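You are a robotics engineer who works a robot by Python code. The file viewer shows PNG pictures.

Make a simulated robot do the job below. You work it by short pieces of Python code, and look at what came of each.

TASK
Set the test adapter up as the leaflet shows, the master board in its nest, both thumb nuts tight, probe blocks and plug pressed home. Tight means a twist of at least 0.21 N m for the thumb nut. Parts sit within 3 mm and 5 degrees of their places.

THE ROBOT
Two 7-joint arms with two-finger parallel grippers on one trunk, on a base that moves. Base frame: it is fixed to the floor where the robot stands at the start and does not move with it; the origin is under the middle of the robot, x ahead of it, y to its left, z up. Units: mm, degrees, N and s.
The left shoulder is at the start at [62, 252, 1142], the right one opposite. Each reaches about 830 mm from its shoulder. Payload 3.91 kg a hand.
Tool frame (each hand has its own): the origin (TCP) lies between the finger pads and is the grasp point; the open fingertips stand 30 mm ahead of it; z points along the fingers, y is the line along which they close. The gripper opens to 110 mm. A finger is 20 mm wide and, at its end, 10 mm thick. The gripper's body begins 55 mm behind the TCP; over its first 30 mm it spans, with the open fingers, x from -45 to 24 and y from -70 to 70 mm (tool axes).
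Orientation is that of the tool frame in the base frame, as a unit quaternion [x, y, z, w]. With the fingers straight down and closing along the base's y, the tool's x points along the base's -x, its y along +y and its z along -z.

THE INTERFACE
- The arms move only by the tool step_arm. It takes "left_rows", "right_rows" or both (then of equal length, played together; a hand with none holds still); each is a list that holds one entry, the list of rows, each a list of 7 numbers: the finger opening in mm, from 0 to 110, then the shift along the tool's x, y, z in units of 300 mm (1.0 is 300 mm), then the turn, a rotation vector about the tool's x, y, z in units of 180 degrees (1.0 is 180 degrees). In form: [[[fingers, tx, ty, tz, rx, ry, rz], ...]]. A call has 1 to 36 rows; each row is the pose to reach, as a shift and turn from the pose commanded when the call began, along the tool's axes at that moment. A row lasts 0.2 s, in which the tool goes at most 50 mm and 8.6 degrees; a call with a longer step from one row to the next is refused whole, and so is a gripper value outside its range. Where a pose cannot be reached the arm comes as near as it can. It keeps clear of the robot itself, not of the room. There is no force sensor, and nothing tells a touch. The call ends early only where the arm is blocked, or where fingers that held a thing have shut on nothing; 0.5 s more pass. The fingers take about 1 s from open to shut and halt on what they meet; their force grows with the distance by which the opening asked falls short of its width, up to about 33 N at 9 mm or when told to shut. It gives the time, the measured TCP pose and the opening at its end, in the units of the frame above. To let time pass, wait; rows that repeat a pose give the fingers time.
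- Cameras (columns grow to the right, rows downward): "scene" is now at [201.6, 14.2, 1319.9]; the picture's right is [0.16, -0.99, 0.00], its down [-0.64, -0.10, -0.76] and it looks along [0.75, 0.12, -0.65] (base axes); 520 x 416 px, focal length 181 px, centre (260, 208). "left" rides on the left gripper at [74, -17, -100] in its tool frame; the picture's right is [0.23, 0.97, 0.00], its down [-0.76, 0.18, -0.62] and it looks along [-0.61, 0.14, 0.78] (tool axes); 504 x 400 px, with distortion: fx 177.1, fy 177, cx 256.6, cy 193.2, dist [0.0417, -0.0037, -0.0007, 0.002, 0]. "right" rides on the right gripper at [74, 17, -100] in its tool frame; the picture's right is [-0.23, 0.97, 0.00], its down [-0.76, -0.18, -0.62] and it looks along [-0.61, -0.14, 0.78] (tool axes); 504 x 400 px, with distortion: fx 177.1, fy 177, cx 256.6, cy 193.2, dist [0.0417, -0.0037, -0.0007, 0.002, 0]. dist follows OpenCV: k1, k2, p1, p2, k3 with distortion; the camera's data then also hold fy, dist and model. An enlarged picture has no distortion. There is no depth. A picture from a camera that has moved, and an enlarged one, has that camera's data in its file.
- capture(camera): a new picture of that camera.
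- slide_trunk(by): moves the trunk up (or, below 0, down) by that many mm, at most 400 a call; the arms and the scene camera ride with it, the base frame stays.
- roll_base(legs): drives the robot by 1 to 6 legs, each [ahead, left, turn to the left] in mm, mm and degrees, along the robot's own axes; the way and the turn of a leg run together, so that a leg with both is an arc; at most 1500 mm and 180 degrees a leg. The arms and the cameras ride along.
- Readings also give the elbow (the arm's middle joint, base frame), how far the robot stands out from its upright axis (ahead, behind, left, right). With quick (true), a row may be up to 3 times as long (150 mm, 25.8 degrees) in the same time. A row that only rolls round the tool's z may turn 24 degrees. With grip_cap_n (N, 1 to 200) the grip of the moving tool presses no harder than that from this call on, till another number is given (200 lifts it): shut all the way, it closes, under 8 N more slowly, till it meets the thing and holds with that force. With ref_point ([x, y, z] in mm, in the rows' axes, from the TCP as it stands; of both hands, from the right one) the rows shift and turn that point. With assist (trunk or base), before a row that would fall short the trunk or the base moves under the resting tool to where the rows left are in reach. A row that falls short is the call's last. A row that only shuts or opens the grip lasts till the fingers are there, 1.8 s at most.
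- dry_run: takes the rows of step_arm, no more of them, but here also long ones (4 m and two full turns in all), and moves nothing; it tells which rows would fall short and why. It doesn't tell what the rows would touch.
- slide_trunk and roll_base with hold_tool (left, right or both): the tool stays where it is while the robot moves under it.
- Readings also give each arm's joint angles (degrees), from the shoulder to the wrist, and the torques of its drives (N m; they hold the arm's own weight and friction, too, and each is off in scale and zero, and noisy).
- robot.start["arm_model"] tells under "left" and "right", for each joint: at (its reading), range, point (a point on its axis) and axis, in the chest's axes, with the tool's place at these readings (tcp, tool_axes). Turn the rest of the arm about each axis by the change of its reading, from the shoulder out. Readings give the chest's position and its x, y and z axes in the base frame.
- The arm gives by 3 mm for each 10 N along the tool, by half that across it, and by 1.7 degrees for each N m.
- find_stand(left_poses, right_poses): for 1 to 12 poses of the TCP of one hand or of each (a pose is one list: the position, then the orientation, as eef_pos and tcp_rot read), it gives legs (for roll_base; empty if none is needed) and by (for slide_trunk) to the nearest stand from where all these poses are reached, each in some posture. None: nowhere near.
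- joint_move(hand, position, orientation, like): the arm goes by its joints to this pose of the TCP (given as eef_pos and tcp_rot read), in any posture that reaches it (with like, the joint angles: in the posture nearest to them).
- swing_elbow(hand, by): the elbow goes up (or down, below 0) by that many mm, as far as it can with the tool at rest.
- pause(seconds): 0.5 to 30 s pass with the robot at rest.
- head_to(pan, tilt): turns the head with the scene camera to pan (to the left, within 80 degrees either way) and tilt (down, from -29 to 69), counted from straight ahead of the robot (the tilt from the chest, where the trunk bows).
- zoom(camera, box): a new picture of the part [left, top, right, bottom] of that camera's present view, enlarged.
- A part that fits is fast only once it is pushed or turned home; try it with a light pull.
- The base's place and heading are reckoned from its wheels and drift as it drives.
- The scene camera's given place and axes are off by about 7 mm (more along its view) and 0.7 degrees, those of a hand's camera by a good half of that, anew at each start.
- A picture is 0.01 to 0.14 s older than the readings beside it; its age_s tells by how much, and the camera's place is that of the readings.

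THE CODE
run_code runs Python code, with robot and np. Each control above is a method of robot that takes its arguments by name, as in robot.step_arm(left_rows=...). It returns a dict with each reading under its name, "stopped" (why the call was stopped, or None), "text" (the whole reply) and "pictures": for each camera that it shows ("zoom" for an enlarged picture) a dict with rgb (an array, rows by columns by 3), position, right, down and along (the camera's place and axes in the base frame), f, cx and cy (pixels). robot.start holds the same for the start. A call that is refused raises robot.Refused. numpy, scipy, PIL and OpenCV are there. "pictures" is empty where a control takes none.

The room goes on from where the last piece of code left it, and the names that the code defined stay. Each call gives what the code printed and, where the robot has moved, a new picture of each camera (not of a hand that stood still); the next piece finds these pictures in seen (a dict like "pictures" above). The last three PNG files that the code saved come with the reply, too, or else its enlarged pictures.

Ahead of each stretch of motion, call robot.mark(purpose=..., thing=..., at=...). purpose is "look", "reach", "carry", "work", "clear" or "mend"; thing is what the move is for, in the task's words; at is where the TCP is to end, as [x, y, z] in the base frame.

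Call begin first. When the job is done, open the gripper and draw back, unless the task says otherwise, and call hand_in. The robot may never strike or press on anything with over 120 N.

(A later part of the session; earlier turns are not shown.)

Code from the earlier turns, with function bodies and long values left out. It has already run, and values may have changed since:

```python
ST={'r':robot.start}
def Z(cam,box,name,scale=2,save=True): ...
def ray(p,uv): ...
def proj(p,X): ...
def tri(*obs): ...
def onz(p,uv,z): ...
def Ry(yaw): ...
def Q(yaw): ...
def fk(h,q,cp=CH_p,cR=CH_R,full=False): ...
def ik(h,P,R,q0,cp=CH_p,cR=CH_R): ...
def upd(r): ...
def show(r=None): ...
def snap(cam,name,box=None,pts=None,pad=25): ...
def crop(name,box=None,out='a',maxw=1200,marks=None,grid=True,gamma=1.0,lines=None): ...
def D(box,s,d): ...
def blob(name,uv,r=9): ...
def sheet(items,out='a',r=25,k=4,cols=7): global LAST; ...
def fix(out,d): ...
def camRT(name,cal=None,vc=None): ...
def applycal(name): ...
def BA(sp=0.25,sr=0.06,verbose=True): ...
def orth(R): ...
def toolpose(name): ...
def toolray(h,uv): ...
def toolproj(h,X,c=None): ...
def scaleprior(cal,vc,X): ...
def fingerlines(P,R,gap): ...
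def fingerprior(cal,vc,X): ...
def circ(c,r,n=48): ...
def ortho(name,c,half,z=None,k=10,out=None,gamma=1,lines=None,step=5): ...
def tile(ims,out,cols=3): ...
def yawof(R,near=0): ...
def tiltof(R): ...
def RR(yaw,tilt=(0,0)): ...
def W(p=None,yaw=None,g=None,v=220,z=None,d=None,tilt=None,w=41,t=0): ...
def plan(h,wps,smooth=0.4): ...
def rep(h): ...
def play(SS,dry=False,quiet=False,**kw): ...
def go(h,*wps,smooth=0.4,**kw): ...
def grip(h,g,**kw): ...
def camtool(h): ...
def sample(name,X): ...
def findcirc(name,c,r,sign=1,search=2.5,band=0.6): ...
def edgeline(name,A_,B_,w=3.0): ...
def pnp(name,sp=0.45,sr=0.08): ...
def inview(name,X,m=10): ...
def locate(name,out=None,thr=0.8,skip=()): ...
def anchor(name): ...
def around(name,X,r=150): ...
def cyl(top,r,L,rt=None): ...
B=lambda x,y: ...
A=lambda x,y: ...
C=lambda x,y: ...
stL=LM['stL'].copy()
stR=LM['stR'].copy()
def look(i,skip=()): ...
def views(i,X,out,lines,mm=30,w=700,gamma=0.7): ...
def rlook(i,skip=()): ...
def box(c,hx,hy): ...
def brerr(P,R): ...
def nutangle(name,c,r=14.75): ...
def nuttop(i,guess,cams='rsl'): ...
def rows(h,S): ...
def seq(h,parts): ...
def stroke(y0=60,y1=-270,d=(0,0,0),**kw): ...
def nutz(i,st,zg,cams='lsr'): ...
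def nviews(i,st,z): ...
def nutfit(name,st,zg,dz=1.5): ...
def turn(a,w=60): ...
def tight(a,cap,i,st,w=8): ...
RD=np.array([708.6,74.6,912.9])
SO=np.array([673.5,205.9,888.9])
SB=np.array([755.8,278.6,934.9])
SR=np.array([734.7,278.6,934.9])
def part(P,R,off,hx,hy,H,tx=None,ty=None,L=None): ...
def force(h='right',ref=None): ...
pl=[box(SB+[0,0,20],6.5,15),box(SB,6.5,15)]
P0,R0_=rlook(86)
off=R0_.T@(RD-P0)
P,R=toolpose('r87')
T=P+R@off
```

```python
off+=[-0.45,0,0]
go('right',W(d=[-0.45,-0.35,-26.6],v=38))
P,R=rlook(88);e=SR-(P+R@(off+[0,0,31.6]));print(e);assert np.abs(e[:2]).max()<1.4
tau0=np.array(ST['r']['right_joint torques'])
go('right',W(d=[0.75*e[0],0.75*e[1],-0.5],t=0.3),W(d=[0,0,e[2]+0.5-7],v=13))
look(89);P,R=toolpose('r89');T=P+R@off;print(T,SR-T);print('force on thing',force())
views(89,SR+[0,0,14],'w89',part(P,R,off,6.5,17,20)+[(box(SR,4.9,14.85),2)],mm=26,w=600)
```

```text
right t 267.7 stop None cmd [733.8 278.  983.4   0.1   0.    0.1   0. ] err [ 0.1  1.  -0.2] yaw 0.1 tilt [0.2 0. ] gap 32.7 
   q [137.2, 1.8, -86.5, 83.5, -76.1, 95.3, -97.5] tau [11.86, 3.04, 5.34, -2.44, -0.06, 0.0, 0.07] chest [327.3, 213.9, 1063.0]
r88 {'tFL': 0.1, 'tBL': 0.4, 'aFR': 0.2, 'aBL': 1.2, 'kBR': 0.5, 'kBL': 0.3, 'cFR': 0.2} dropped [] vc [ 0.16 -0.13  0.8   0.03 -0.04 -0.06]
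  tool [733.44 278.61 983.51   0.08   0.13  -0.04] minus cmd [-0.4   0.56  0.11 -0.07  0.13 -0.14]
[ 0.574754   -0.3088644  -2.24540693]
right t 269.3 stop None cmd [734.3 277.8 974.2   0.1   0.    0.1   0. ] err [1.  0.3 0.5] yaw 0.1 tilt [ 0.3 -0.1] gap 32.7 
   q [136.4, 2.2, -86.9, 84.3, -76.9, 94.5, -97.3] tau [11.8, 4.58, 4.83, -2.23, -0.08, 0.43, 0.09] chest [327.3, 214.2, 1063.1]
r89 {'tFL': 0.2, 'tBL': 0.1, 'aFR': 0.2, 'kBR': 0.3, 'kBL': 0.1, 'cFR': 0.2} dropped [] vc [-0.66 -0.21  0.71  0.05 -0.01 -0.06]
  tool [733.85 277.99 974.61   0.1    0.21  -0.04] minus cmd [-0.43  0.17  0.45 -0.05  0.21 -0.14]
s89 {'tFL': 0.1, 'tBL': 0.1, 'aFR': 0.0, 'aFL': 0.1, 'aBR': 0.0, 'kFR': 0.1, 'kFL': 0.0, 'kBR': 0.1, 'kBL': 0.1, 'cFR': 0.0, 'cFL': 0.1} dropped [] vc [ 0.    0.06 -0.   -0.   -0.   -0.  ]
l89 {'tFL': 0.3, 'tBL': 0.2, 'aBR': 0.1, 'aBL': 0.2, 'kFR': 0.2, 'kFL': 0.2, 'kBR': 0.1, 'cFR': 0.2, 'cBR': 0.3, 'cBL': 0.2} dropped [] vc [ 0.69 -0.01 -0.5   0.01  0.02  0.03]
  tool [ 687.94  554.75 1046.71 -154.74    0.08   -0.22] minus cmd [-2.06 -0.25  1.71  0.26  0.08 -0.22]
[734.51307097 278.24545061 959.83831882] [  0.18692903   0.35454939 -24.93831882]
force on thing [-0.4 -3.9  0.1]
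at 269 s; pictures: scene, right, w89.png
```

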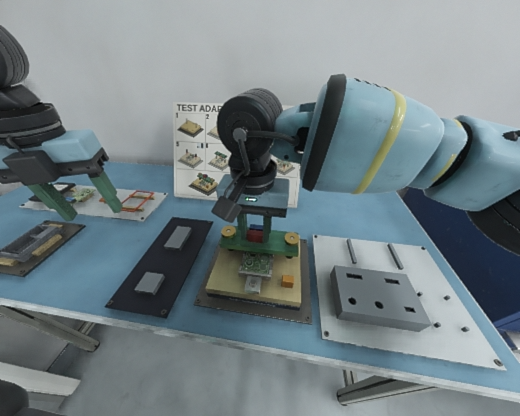

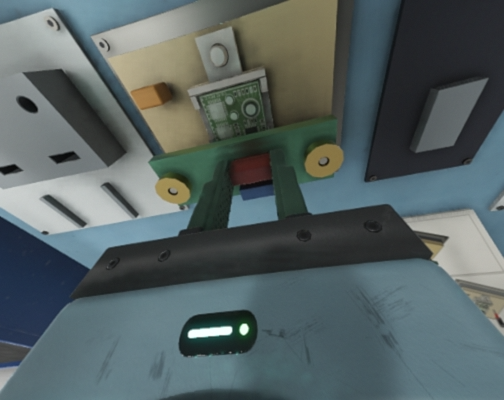

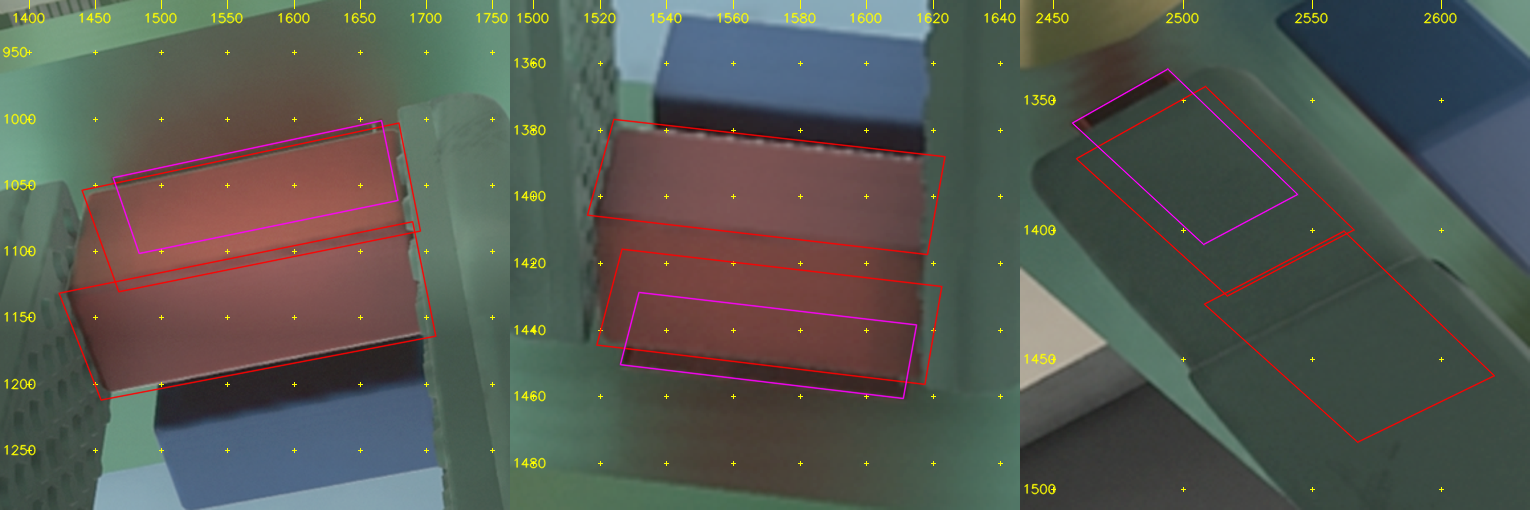

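```python
robot.mark(purpose='work',thing='red probe block',at=[734.1,278.3,969.7])
go('right',W(d=[0.1,0.4,-2],v=13),W(z=958.8,v=13))
P,R=rlook(90);T=P+R@off;print(T,force())
if T[2]<955.3:
    go('right',W(z=P[2]+2.2,v=22))
look(91);P,R=toolpose('r91');T=P+R@off;print(T,SR-T);print('force on thing',force())
views(91,SR+[0,0,14],'w91',part(P,R,off,6.5,17,20)+[(box(SR,4.9,14.85),2)],mm=26,w=600)
```

```text
right t 271.0 stop None cmd [734.4 278.2 958.8   0.1   0.    0.1   0. ] err [-0.1  1.1 12.6] yaw 0.1 tilt [ 0.2 -0.3] gap 32.7 
   q [135.9, 2.0, -87.2, 84.4, -77.4, 94.2, -97.2] tau [5.6, -0.29, -0.59, -0.3, -0.03, -0.04, 0.1] chest [326.6, 212.9, 1063.7]
r90 {'tFL': 0.1, 'tBL': 0.2, 'aFR': 0.1, 'kBR': 0.3, 'kBL': 0.1, 'cFR': 0.1} dropped [] vc [ 0.07 -0.18  1.4  -0.01 -0.04 -0.01]
  tool [733.58 278.17 970.35   0.05   0.22  -0.17] minus cmd [-0.8  -0.05 11.55 -0.1   0.22 -0.27]
[734.27386368 278.42449499 955.58822796] [ -2.7   2.  -17.5]
r91 {'tFL': 0.1, 'tBL': 0.2, 'aFR': 0.1, 'kBR': 0.3, 'kBL': 0.1, 'cFR': 0.1} dropped [] vc [ 0.08 -0.17  1.41 -0.01 -0.03 -0.01]
  tool [733.59 278.17 970.36   0.05   0.22  -0.16] minus cmd [-0.79 -0.05 11.56 -0.1   0.22 -0.26]
s91 {'tFL': 0.1, 'tBL': 0.0, 'aFR': 0.1, 'aFL': 0.1, 'aBR': 0.1, 'kFR': 0.1, 'kFL': 0.0, 'kBR': 0.2, 'kBL': 0.1, 'cFR': 0.1, 'cFL': 0.2} dropped [] vc [ 0.05 -0.02  0.06  0.    0.    0.  ]
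l91 {'tFL': 0.4, 'tBL': 0.2, 'aBR': 0.1, 'aBL': 0.2, 'kFR': 0.2, 'kFL': 0.3, 'kBR': 0.1, 'cFR': 0.2, 'cBR': 0.2, 'cBL': 0.1} dropped [] vc [ 0.37 -0.14  0.26 -0.05  0.   -0.06]
  tool [ 687.08  554.18 1047.1  -154.75    0.11   -0.26] minus cmd [-2.92 -0.82  2.1   0.25  0.11 -0.26]
[734.28099157 278.42698381 955.59121423] [  0.41900843   0.17301619 -20.69121423]
force on thing [ -2.7   2.  -17.5]
at 271 s; pictures: scene, right, w91.png
```

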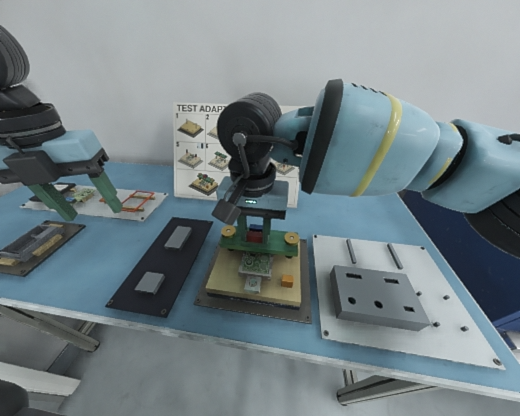

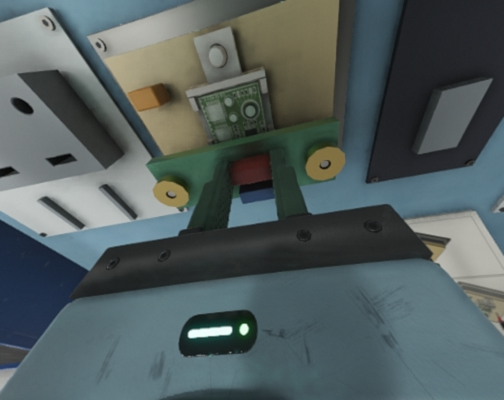

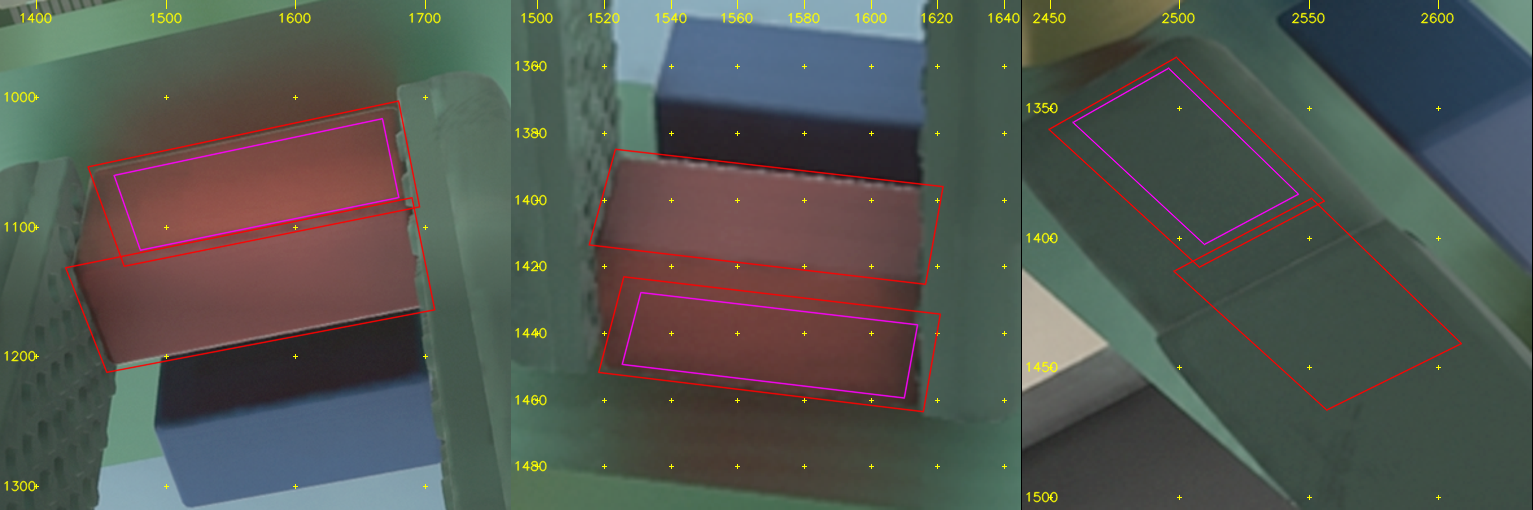

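```python
z0=P[2]
go('right',W(z=z0+2.2,v=22))
look(92);P,R=toolpose('r92');print('rose by',P[2]-z0);print('force on thing',force())
views(92,SR+[0,0,14],'w92',[box(SR+[0,0,20],6.5,17),box(SR,6.5,17),(box(SB+[0,0,20],6.5,15),1)],mm=30,w=600)
```

```text
right t 272.3 stop None cmd [734.4 278.2 972.6   0.1   0.    0.1   0. ] err [ 0.   1.1 -1.2] yaw 0.1 tilt [ 0.1 -0.2] gap 32.7 
   q [135.9, 2.0, -87.1, 84.5, -77.3, 94.4, -97.1] tau [13.75, 4.45, 6.55, -2.5, -0.09, 0.11, 0.11] chest [326.8, 213.0, 1063.8]
r92 {'tFL': 0.1, 'tBL': 0.4, 'aFR': 0.2, 'kBR': 0.3, 'kBL': 0.2} dropped [] vc [-0.33  1.64 -0.26  0.07  0.02 -0.1 ]
  tool [733.48 278.21 970.35   0.08   0.1   -0.11] minus cmd [-0.9  -0.01 -2.21 -0.07  0.1  -0.21]
s92 {'tFL': 0.1, 'tBL': 0.0, 'aFR': 0.0, 'aFL': 0.1, 'aBR': 0.0, 'kFR': 0.1, 'kFL': 0.1, 'kBR': 0.0, 'kBL': 0.1, 'cFR': 0.1, 'cFL': 0.2} dropped [] vc [ 0.08 -0.05  0.02  0.    0.   -0.  ]
l92 {'tFL': 0.2, 'tBL': 0.1, 'aBR': 0.1, 'aBL': 0.2, 'kFR': 0.3, 'kFL': 0.2, 'kBR': 0.0, 'cFR': 0.1, 'cBR': 0.3, 'cBL': 0.1} dropped [] vc [ 2.31  0.04 -0.8   0.02 -0.06  0.02]
  tool [ 688.2   554.52 1046.93 -154.74    0.09   -0.19] minus cmd [-1.8  -0.48  1.93  0.26  0.09 -0.19]
rose by -0.006180326662047264
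force on thing [-0.2 -2.5  4.9]
at 272 s; pictures: scene, w92.png
```

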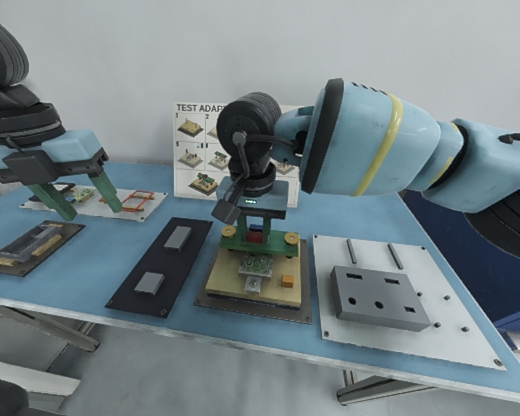

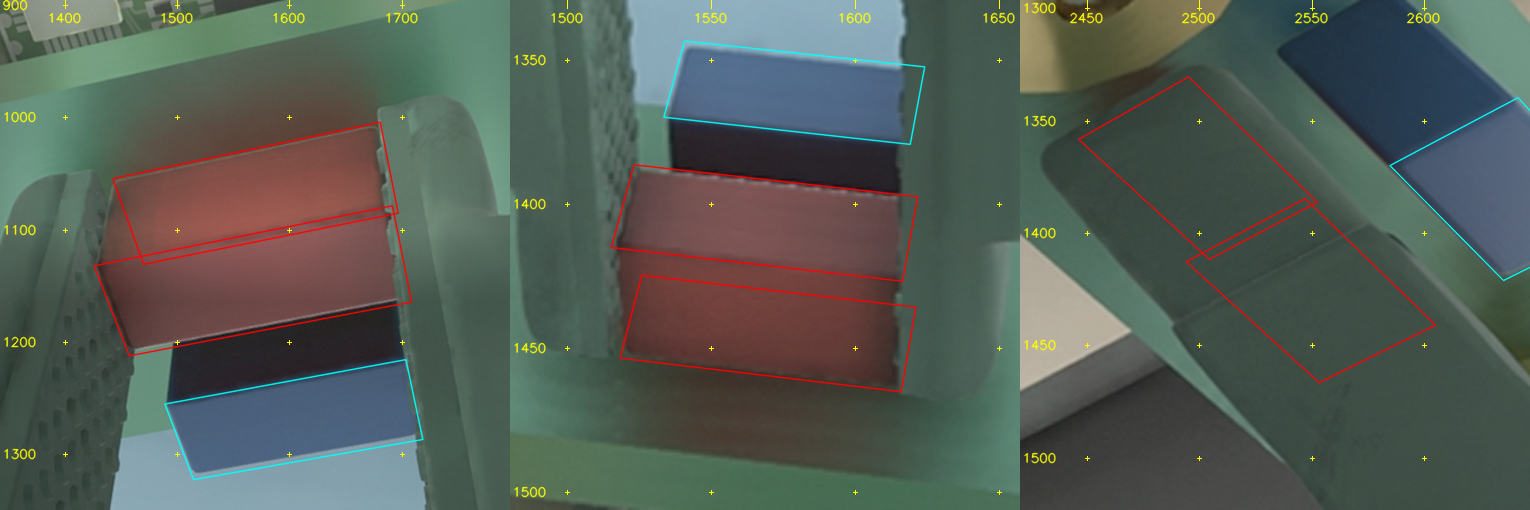

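```python
robot.mark(purpose='clear',thing='red probe block',at=[670,70,1070])
grip('right',43,quiet=True)
go('right',W(z=1020,v=100),W([670,70,1070],g=80))
snap('scene','s93',[0,90,515,375]);locate('s93');snap('right','r93',[0,0,504,235]);locate('r93');snap('left','l93',[220,40,504,270]);locate('l93')
print('nuts',[nutfit(k+'93',s,949,0.5) for s in(stL,stR) for k in 'sl'])
pl=[box(SR+[0,0,20],6.5,17),box(SR,6.5,17),(box(SB+[0,0,20],6.5,15),1),(box(SB,6.5,15),1),box(SO+[0,0,24],7,10.5),box(SO,7,10.5)]
crop('s93',[1180,1030,1950,1950],'f1',1300,grid=False)
crop('l93',[2150,1050,2850,1650],'f2',1200,lines=pl)
crop('r93',around('r93',np.array([724,270,915.]),480),'f3',1200,lines=pl)
```

```text
right t 275.5 stop None cmd [ 670.    70.  1070.     0.1    0.     0.1   80. ] err [ 0.  -0.2  1.4] yaw 0.2 tilt [0.1 0.2] gap 80.8 
   q [147.3, 37.4, -80.5, 113.4, -61.4, 103.5, -99.3] tau [9.46, -1.99, 4.52, -4.66, 0.03, 0.09, 0.11] chest [326.2, 214.2, 1062.8]
s93 {'tFL': 0.1, 'tFR': 0.1, 'tBL': 0.0, 'aFR': 0.0, 'aFL': 0.0, 'aBR': 0.2, 'kFR': 0.1, 'kFL': 0.1, 'kBR': 0.1, 'kBL': 0.1, 'cFR': 0.1, 'cFL': 0.1} dropped [] vc [ 0.01  0.03  0.    0.   -0.   -0.01]
r93 {'tFL': 0.4, 'tFR': 0.3, 'tBL': 0.3, 'aFR': 0.3, 'aFL': 0.4, 'kBR': 0.5, 'cFL': 0.3} dropped [] vc [-0.81  0.12  0.72  0.17  0.02  0.01]
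  tool [ 667.82   69.53 1071.15    0.14    0.13    0.18] minus cmd [-2.18 -0.47  1.15 -0.01  0.13  0.08]
l93 {'tFL': 0.2, 'tBL': 0.1, 'aBR': 0.1, 'aBL': 0.2, 'kFR': 0.3, 'kFL': 0.2, 'kBR': 0.1, 'cFR': 0.2, 'cBR': 0.2, 'cBL': 0.0} dropped [] vc [ 2.4   0.03 -0.76  0.02 -0.05  0.02]
  tool [ 688.08  554.51 1046.88 -154.74    0.09   -0.18] minus cmd [-1.92 -0.49  1.88  0.26  0.09 -0.18]
nuts [(948.75, 8.5, 5.5), (949.0, 8.5, 8.0), (948.75, 8.5, 6.0), (948.75, 8.0, 6.0)]
f1 s93 [1180, 1030, 1950, 1950] scale 1.201
f2 l93 [2150, 1050, 2850, 1650] scale 1.7
f3 r93 [1976, 367, 2936, 1327] scale 1.062
at 276 s; pictures: scene, right, f1.png, f2.png, f3.png
```

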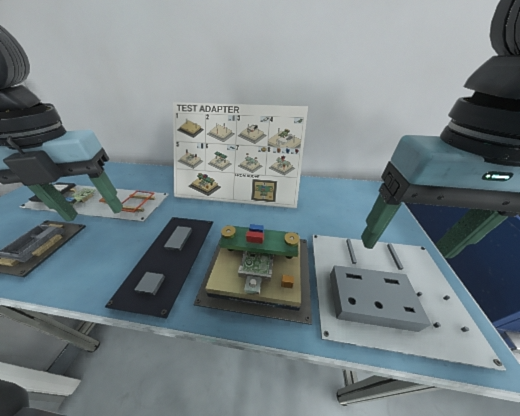

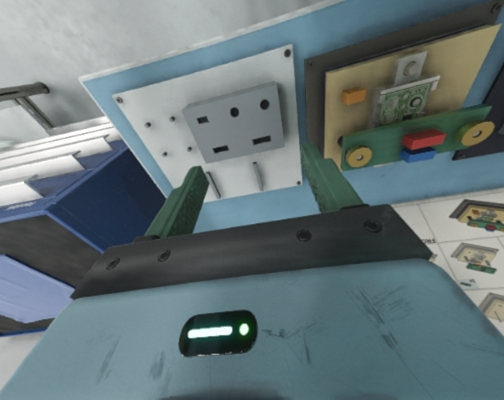

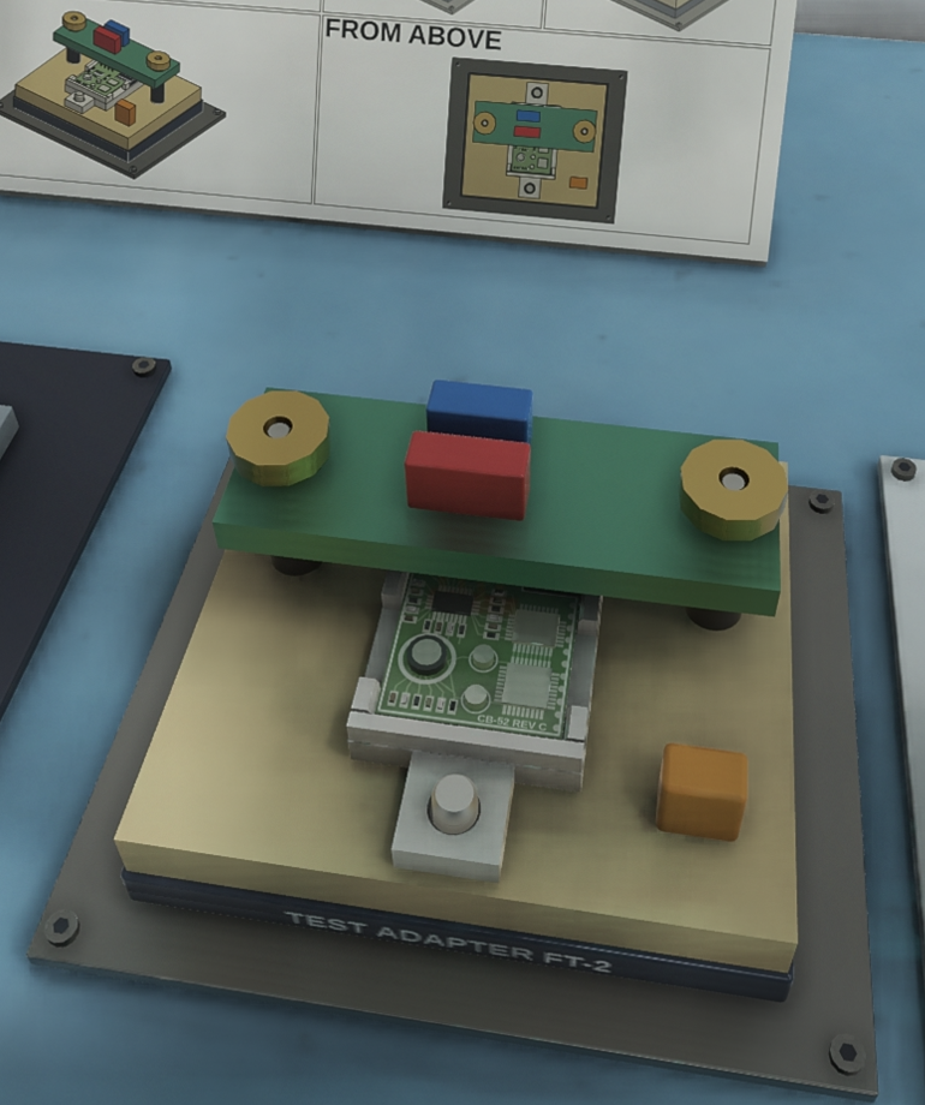

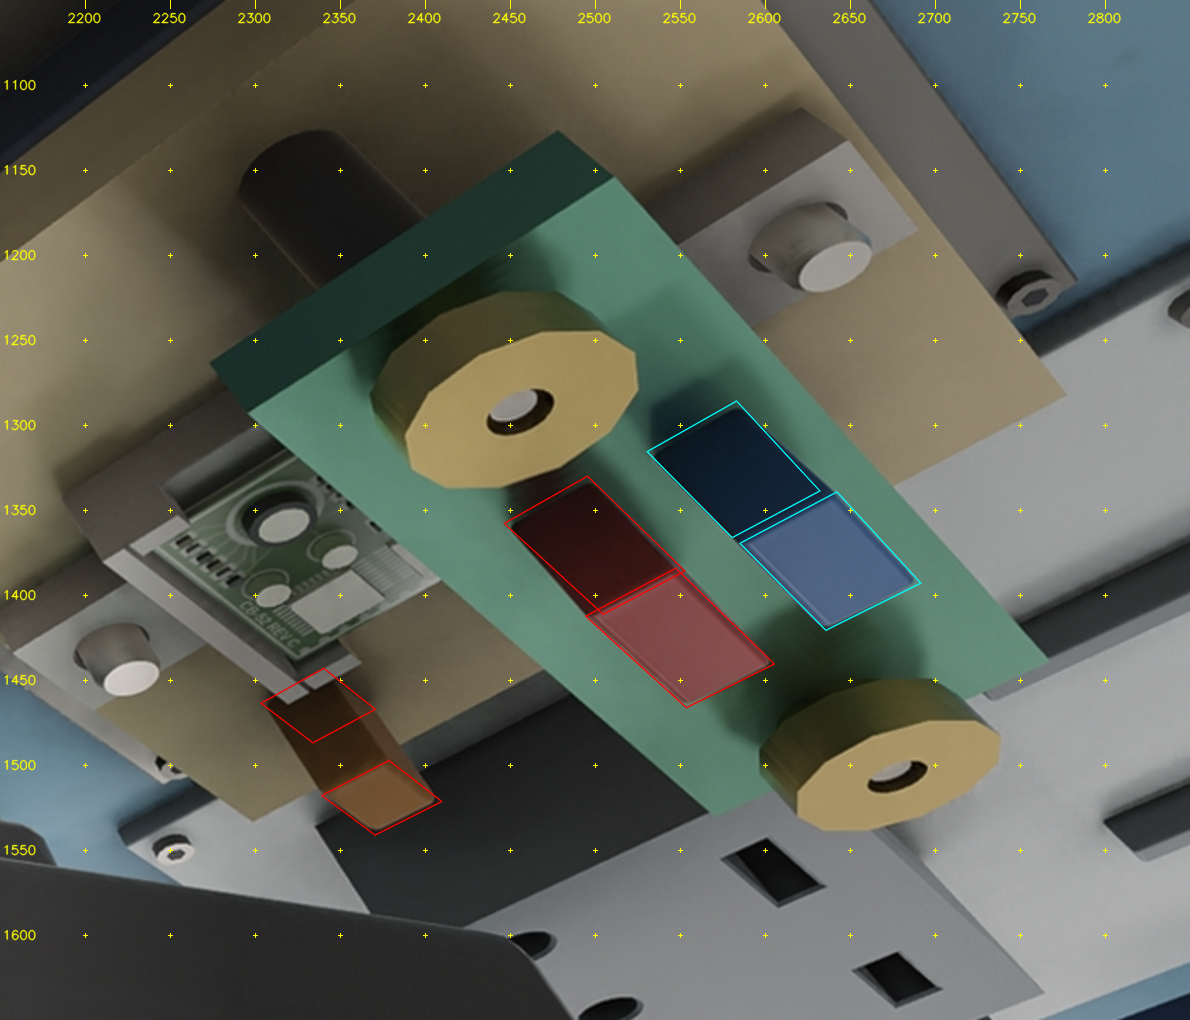

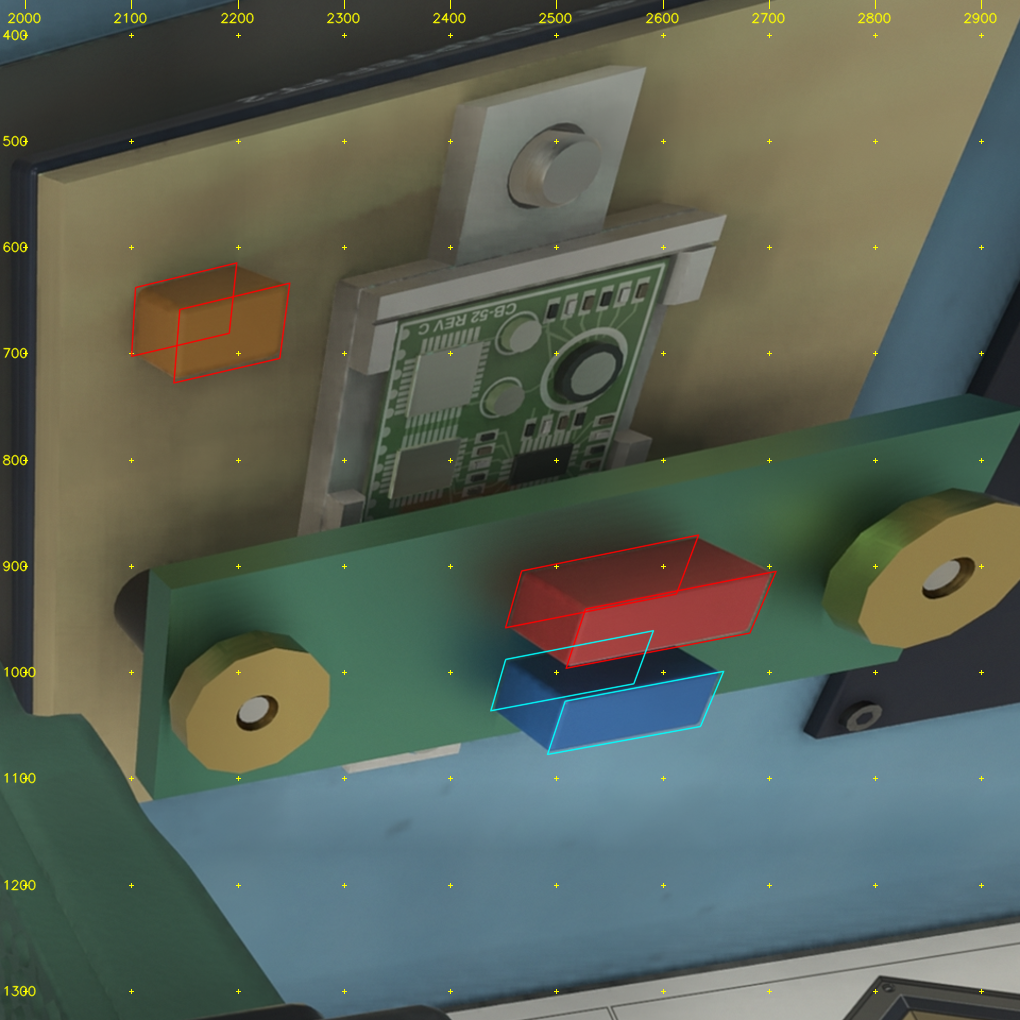

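Request:
hand_in()

```text
Handed in.
```

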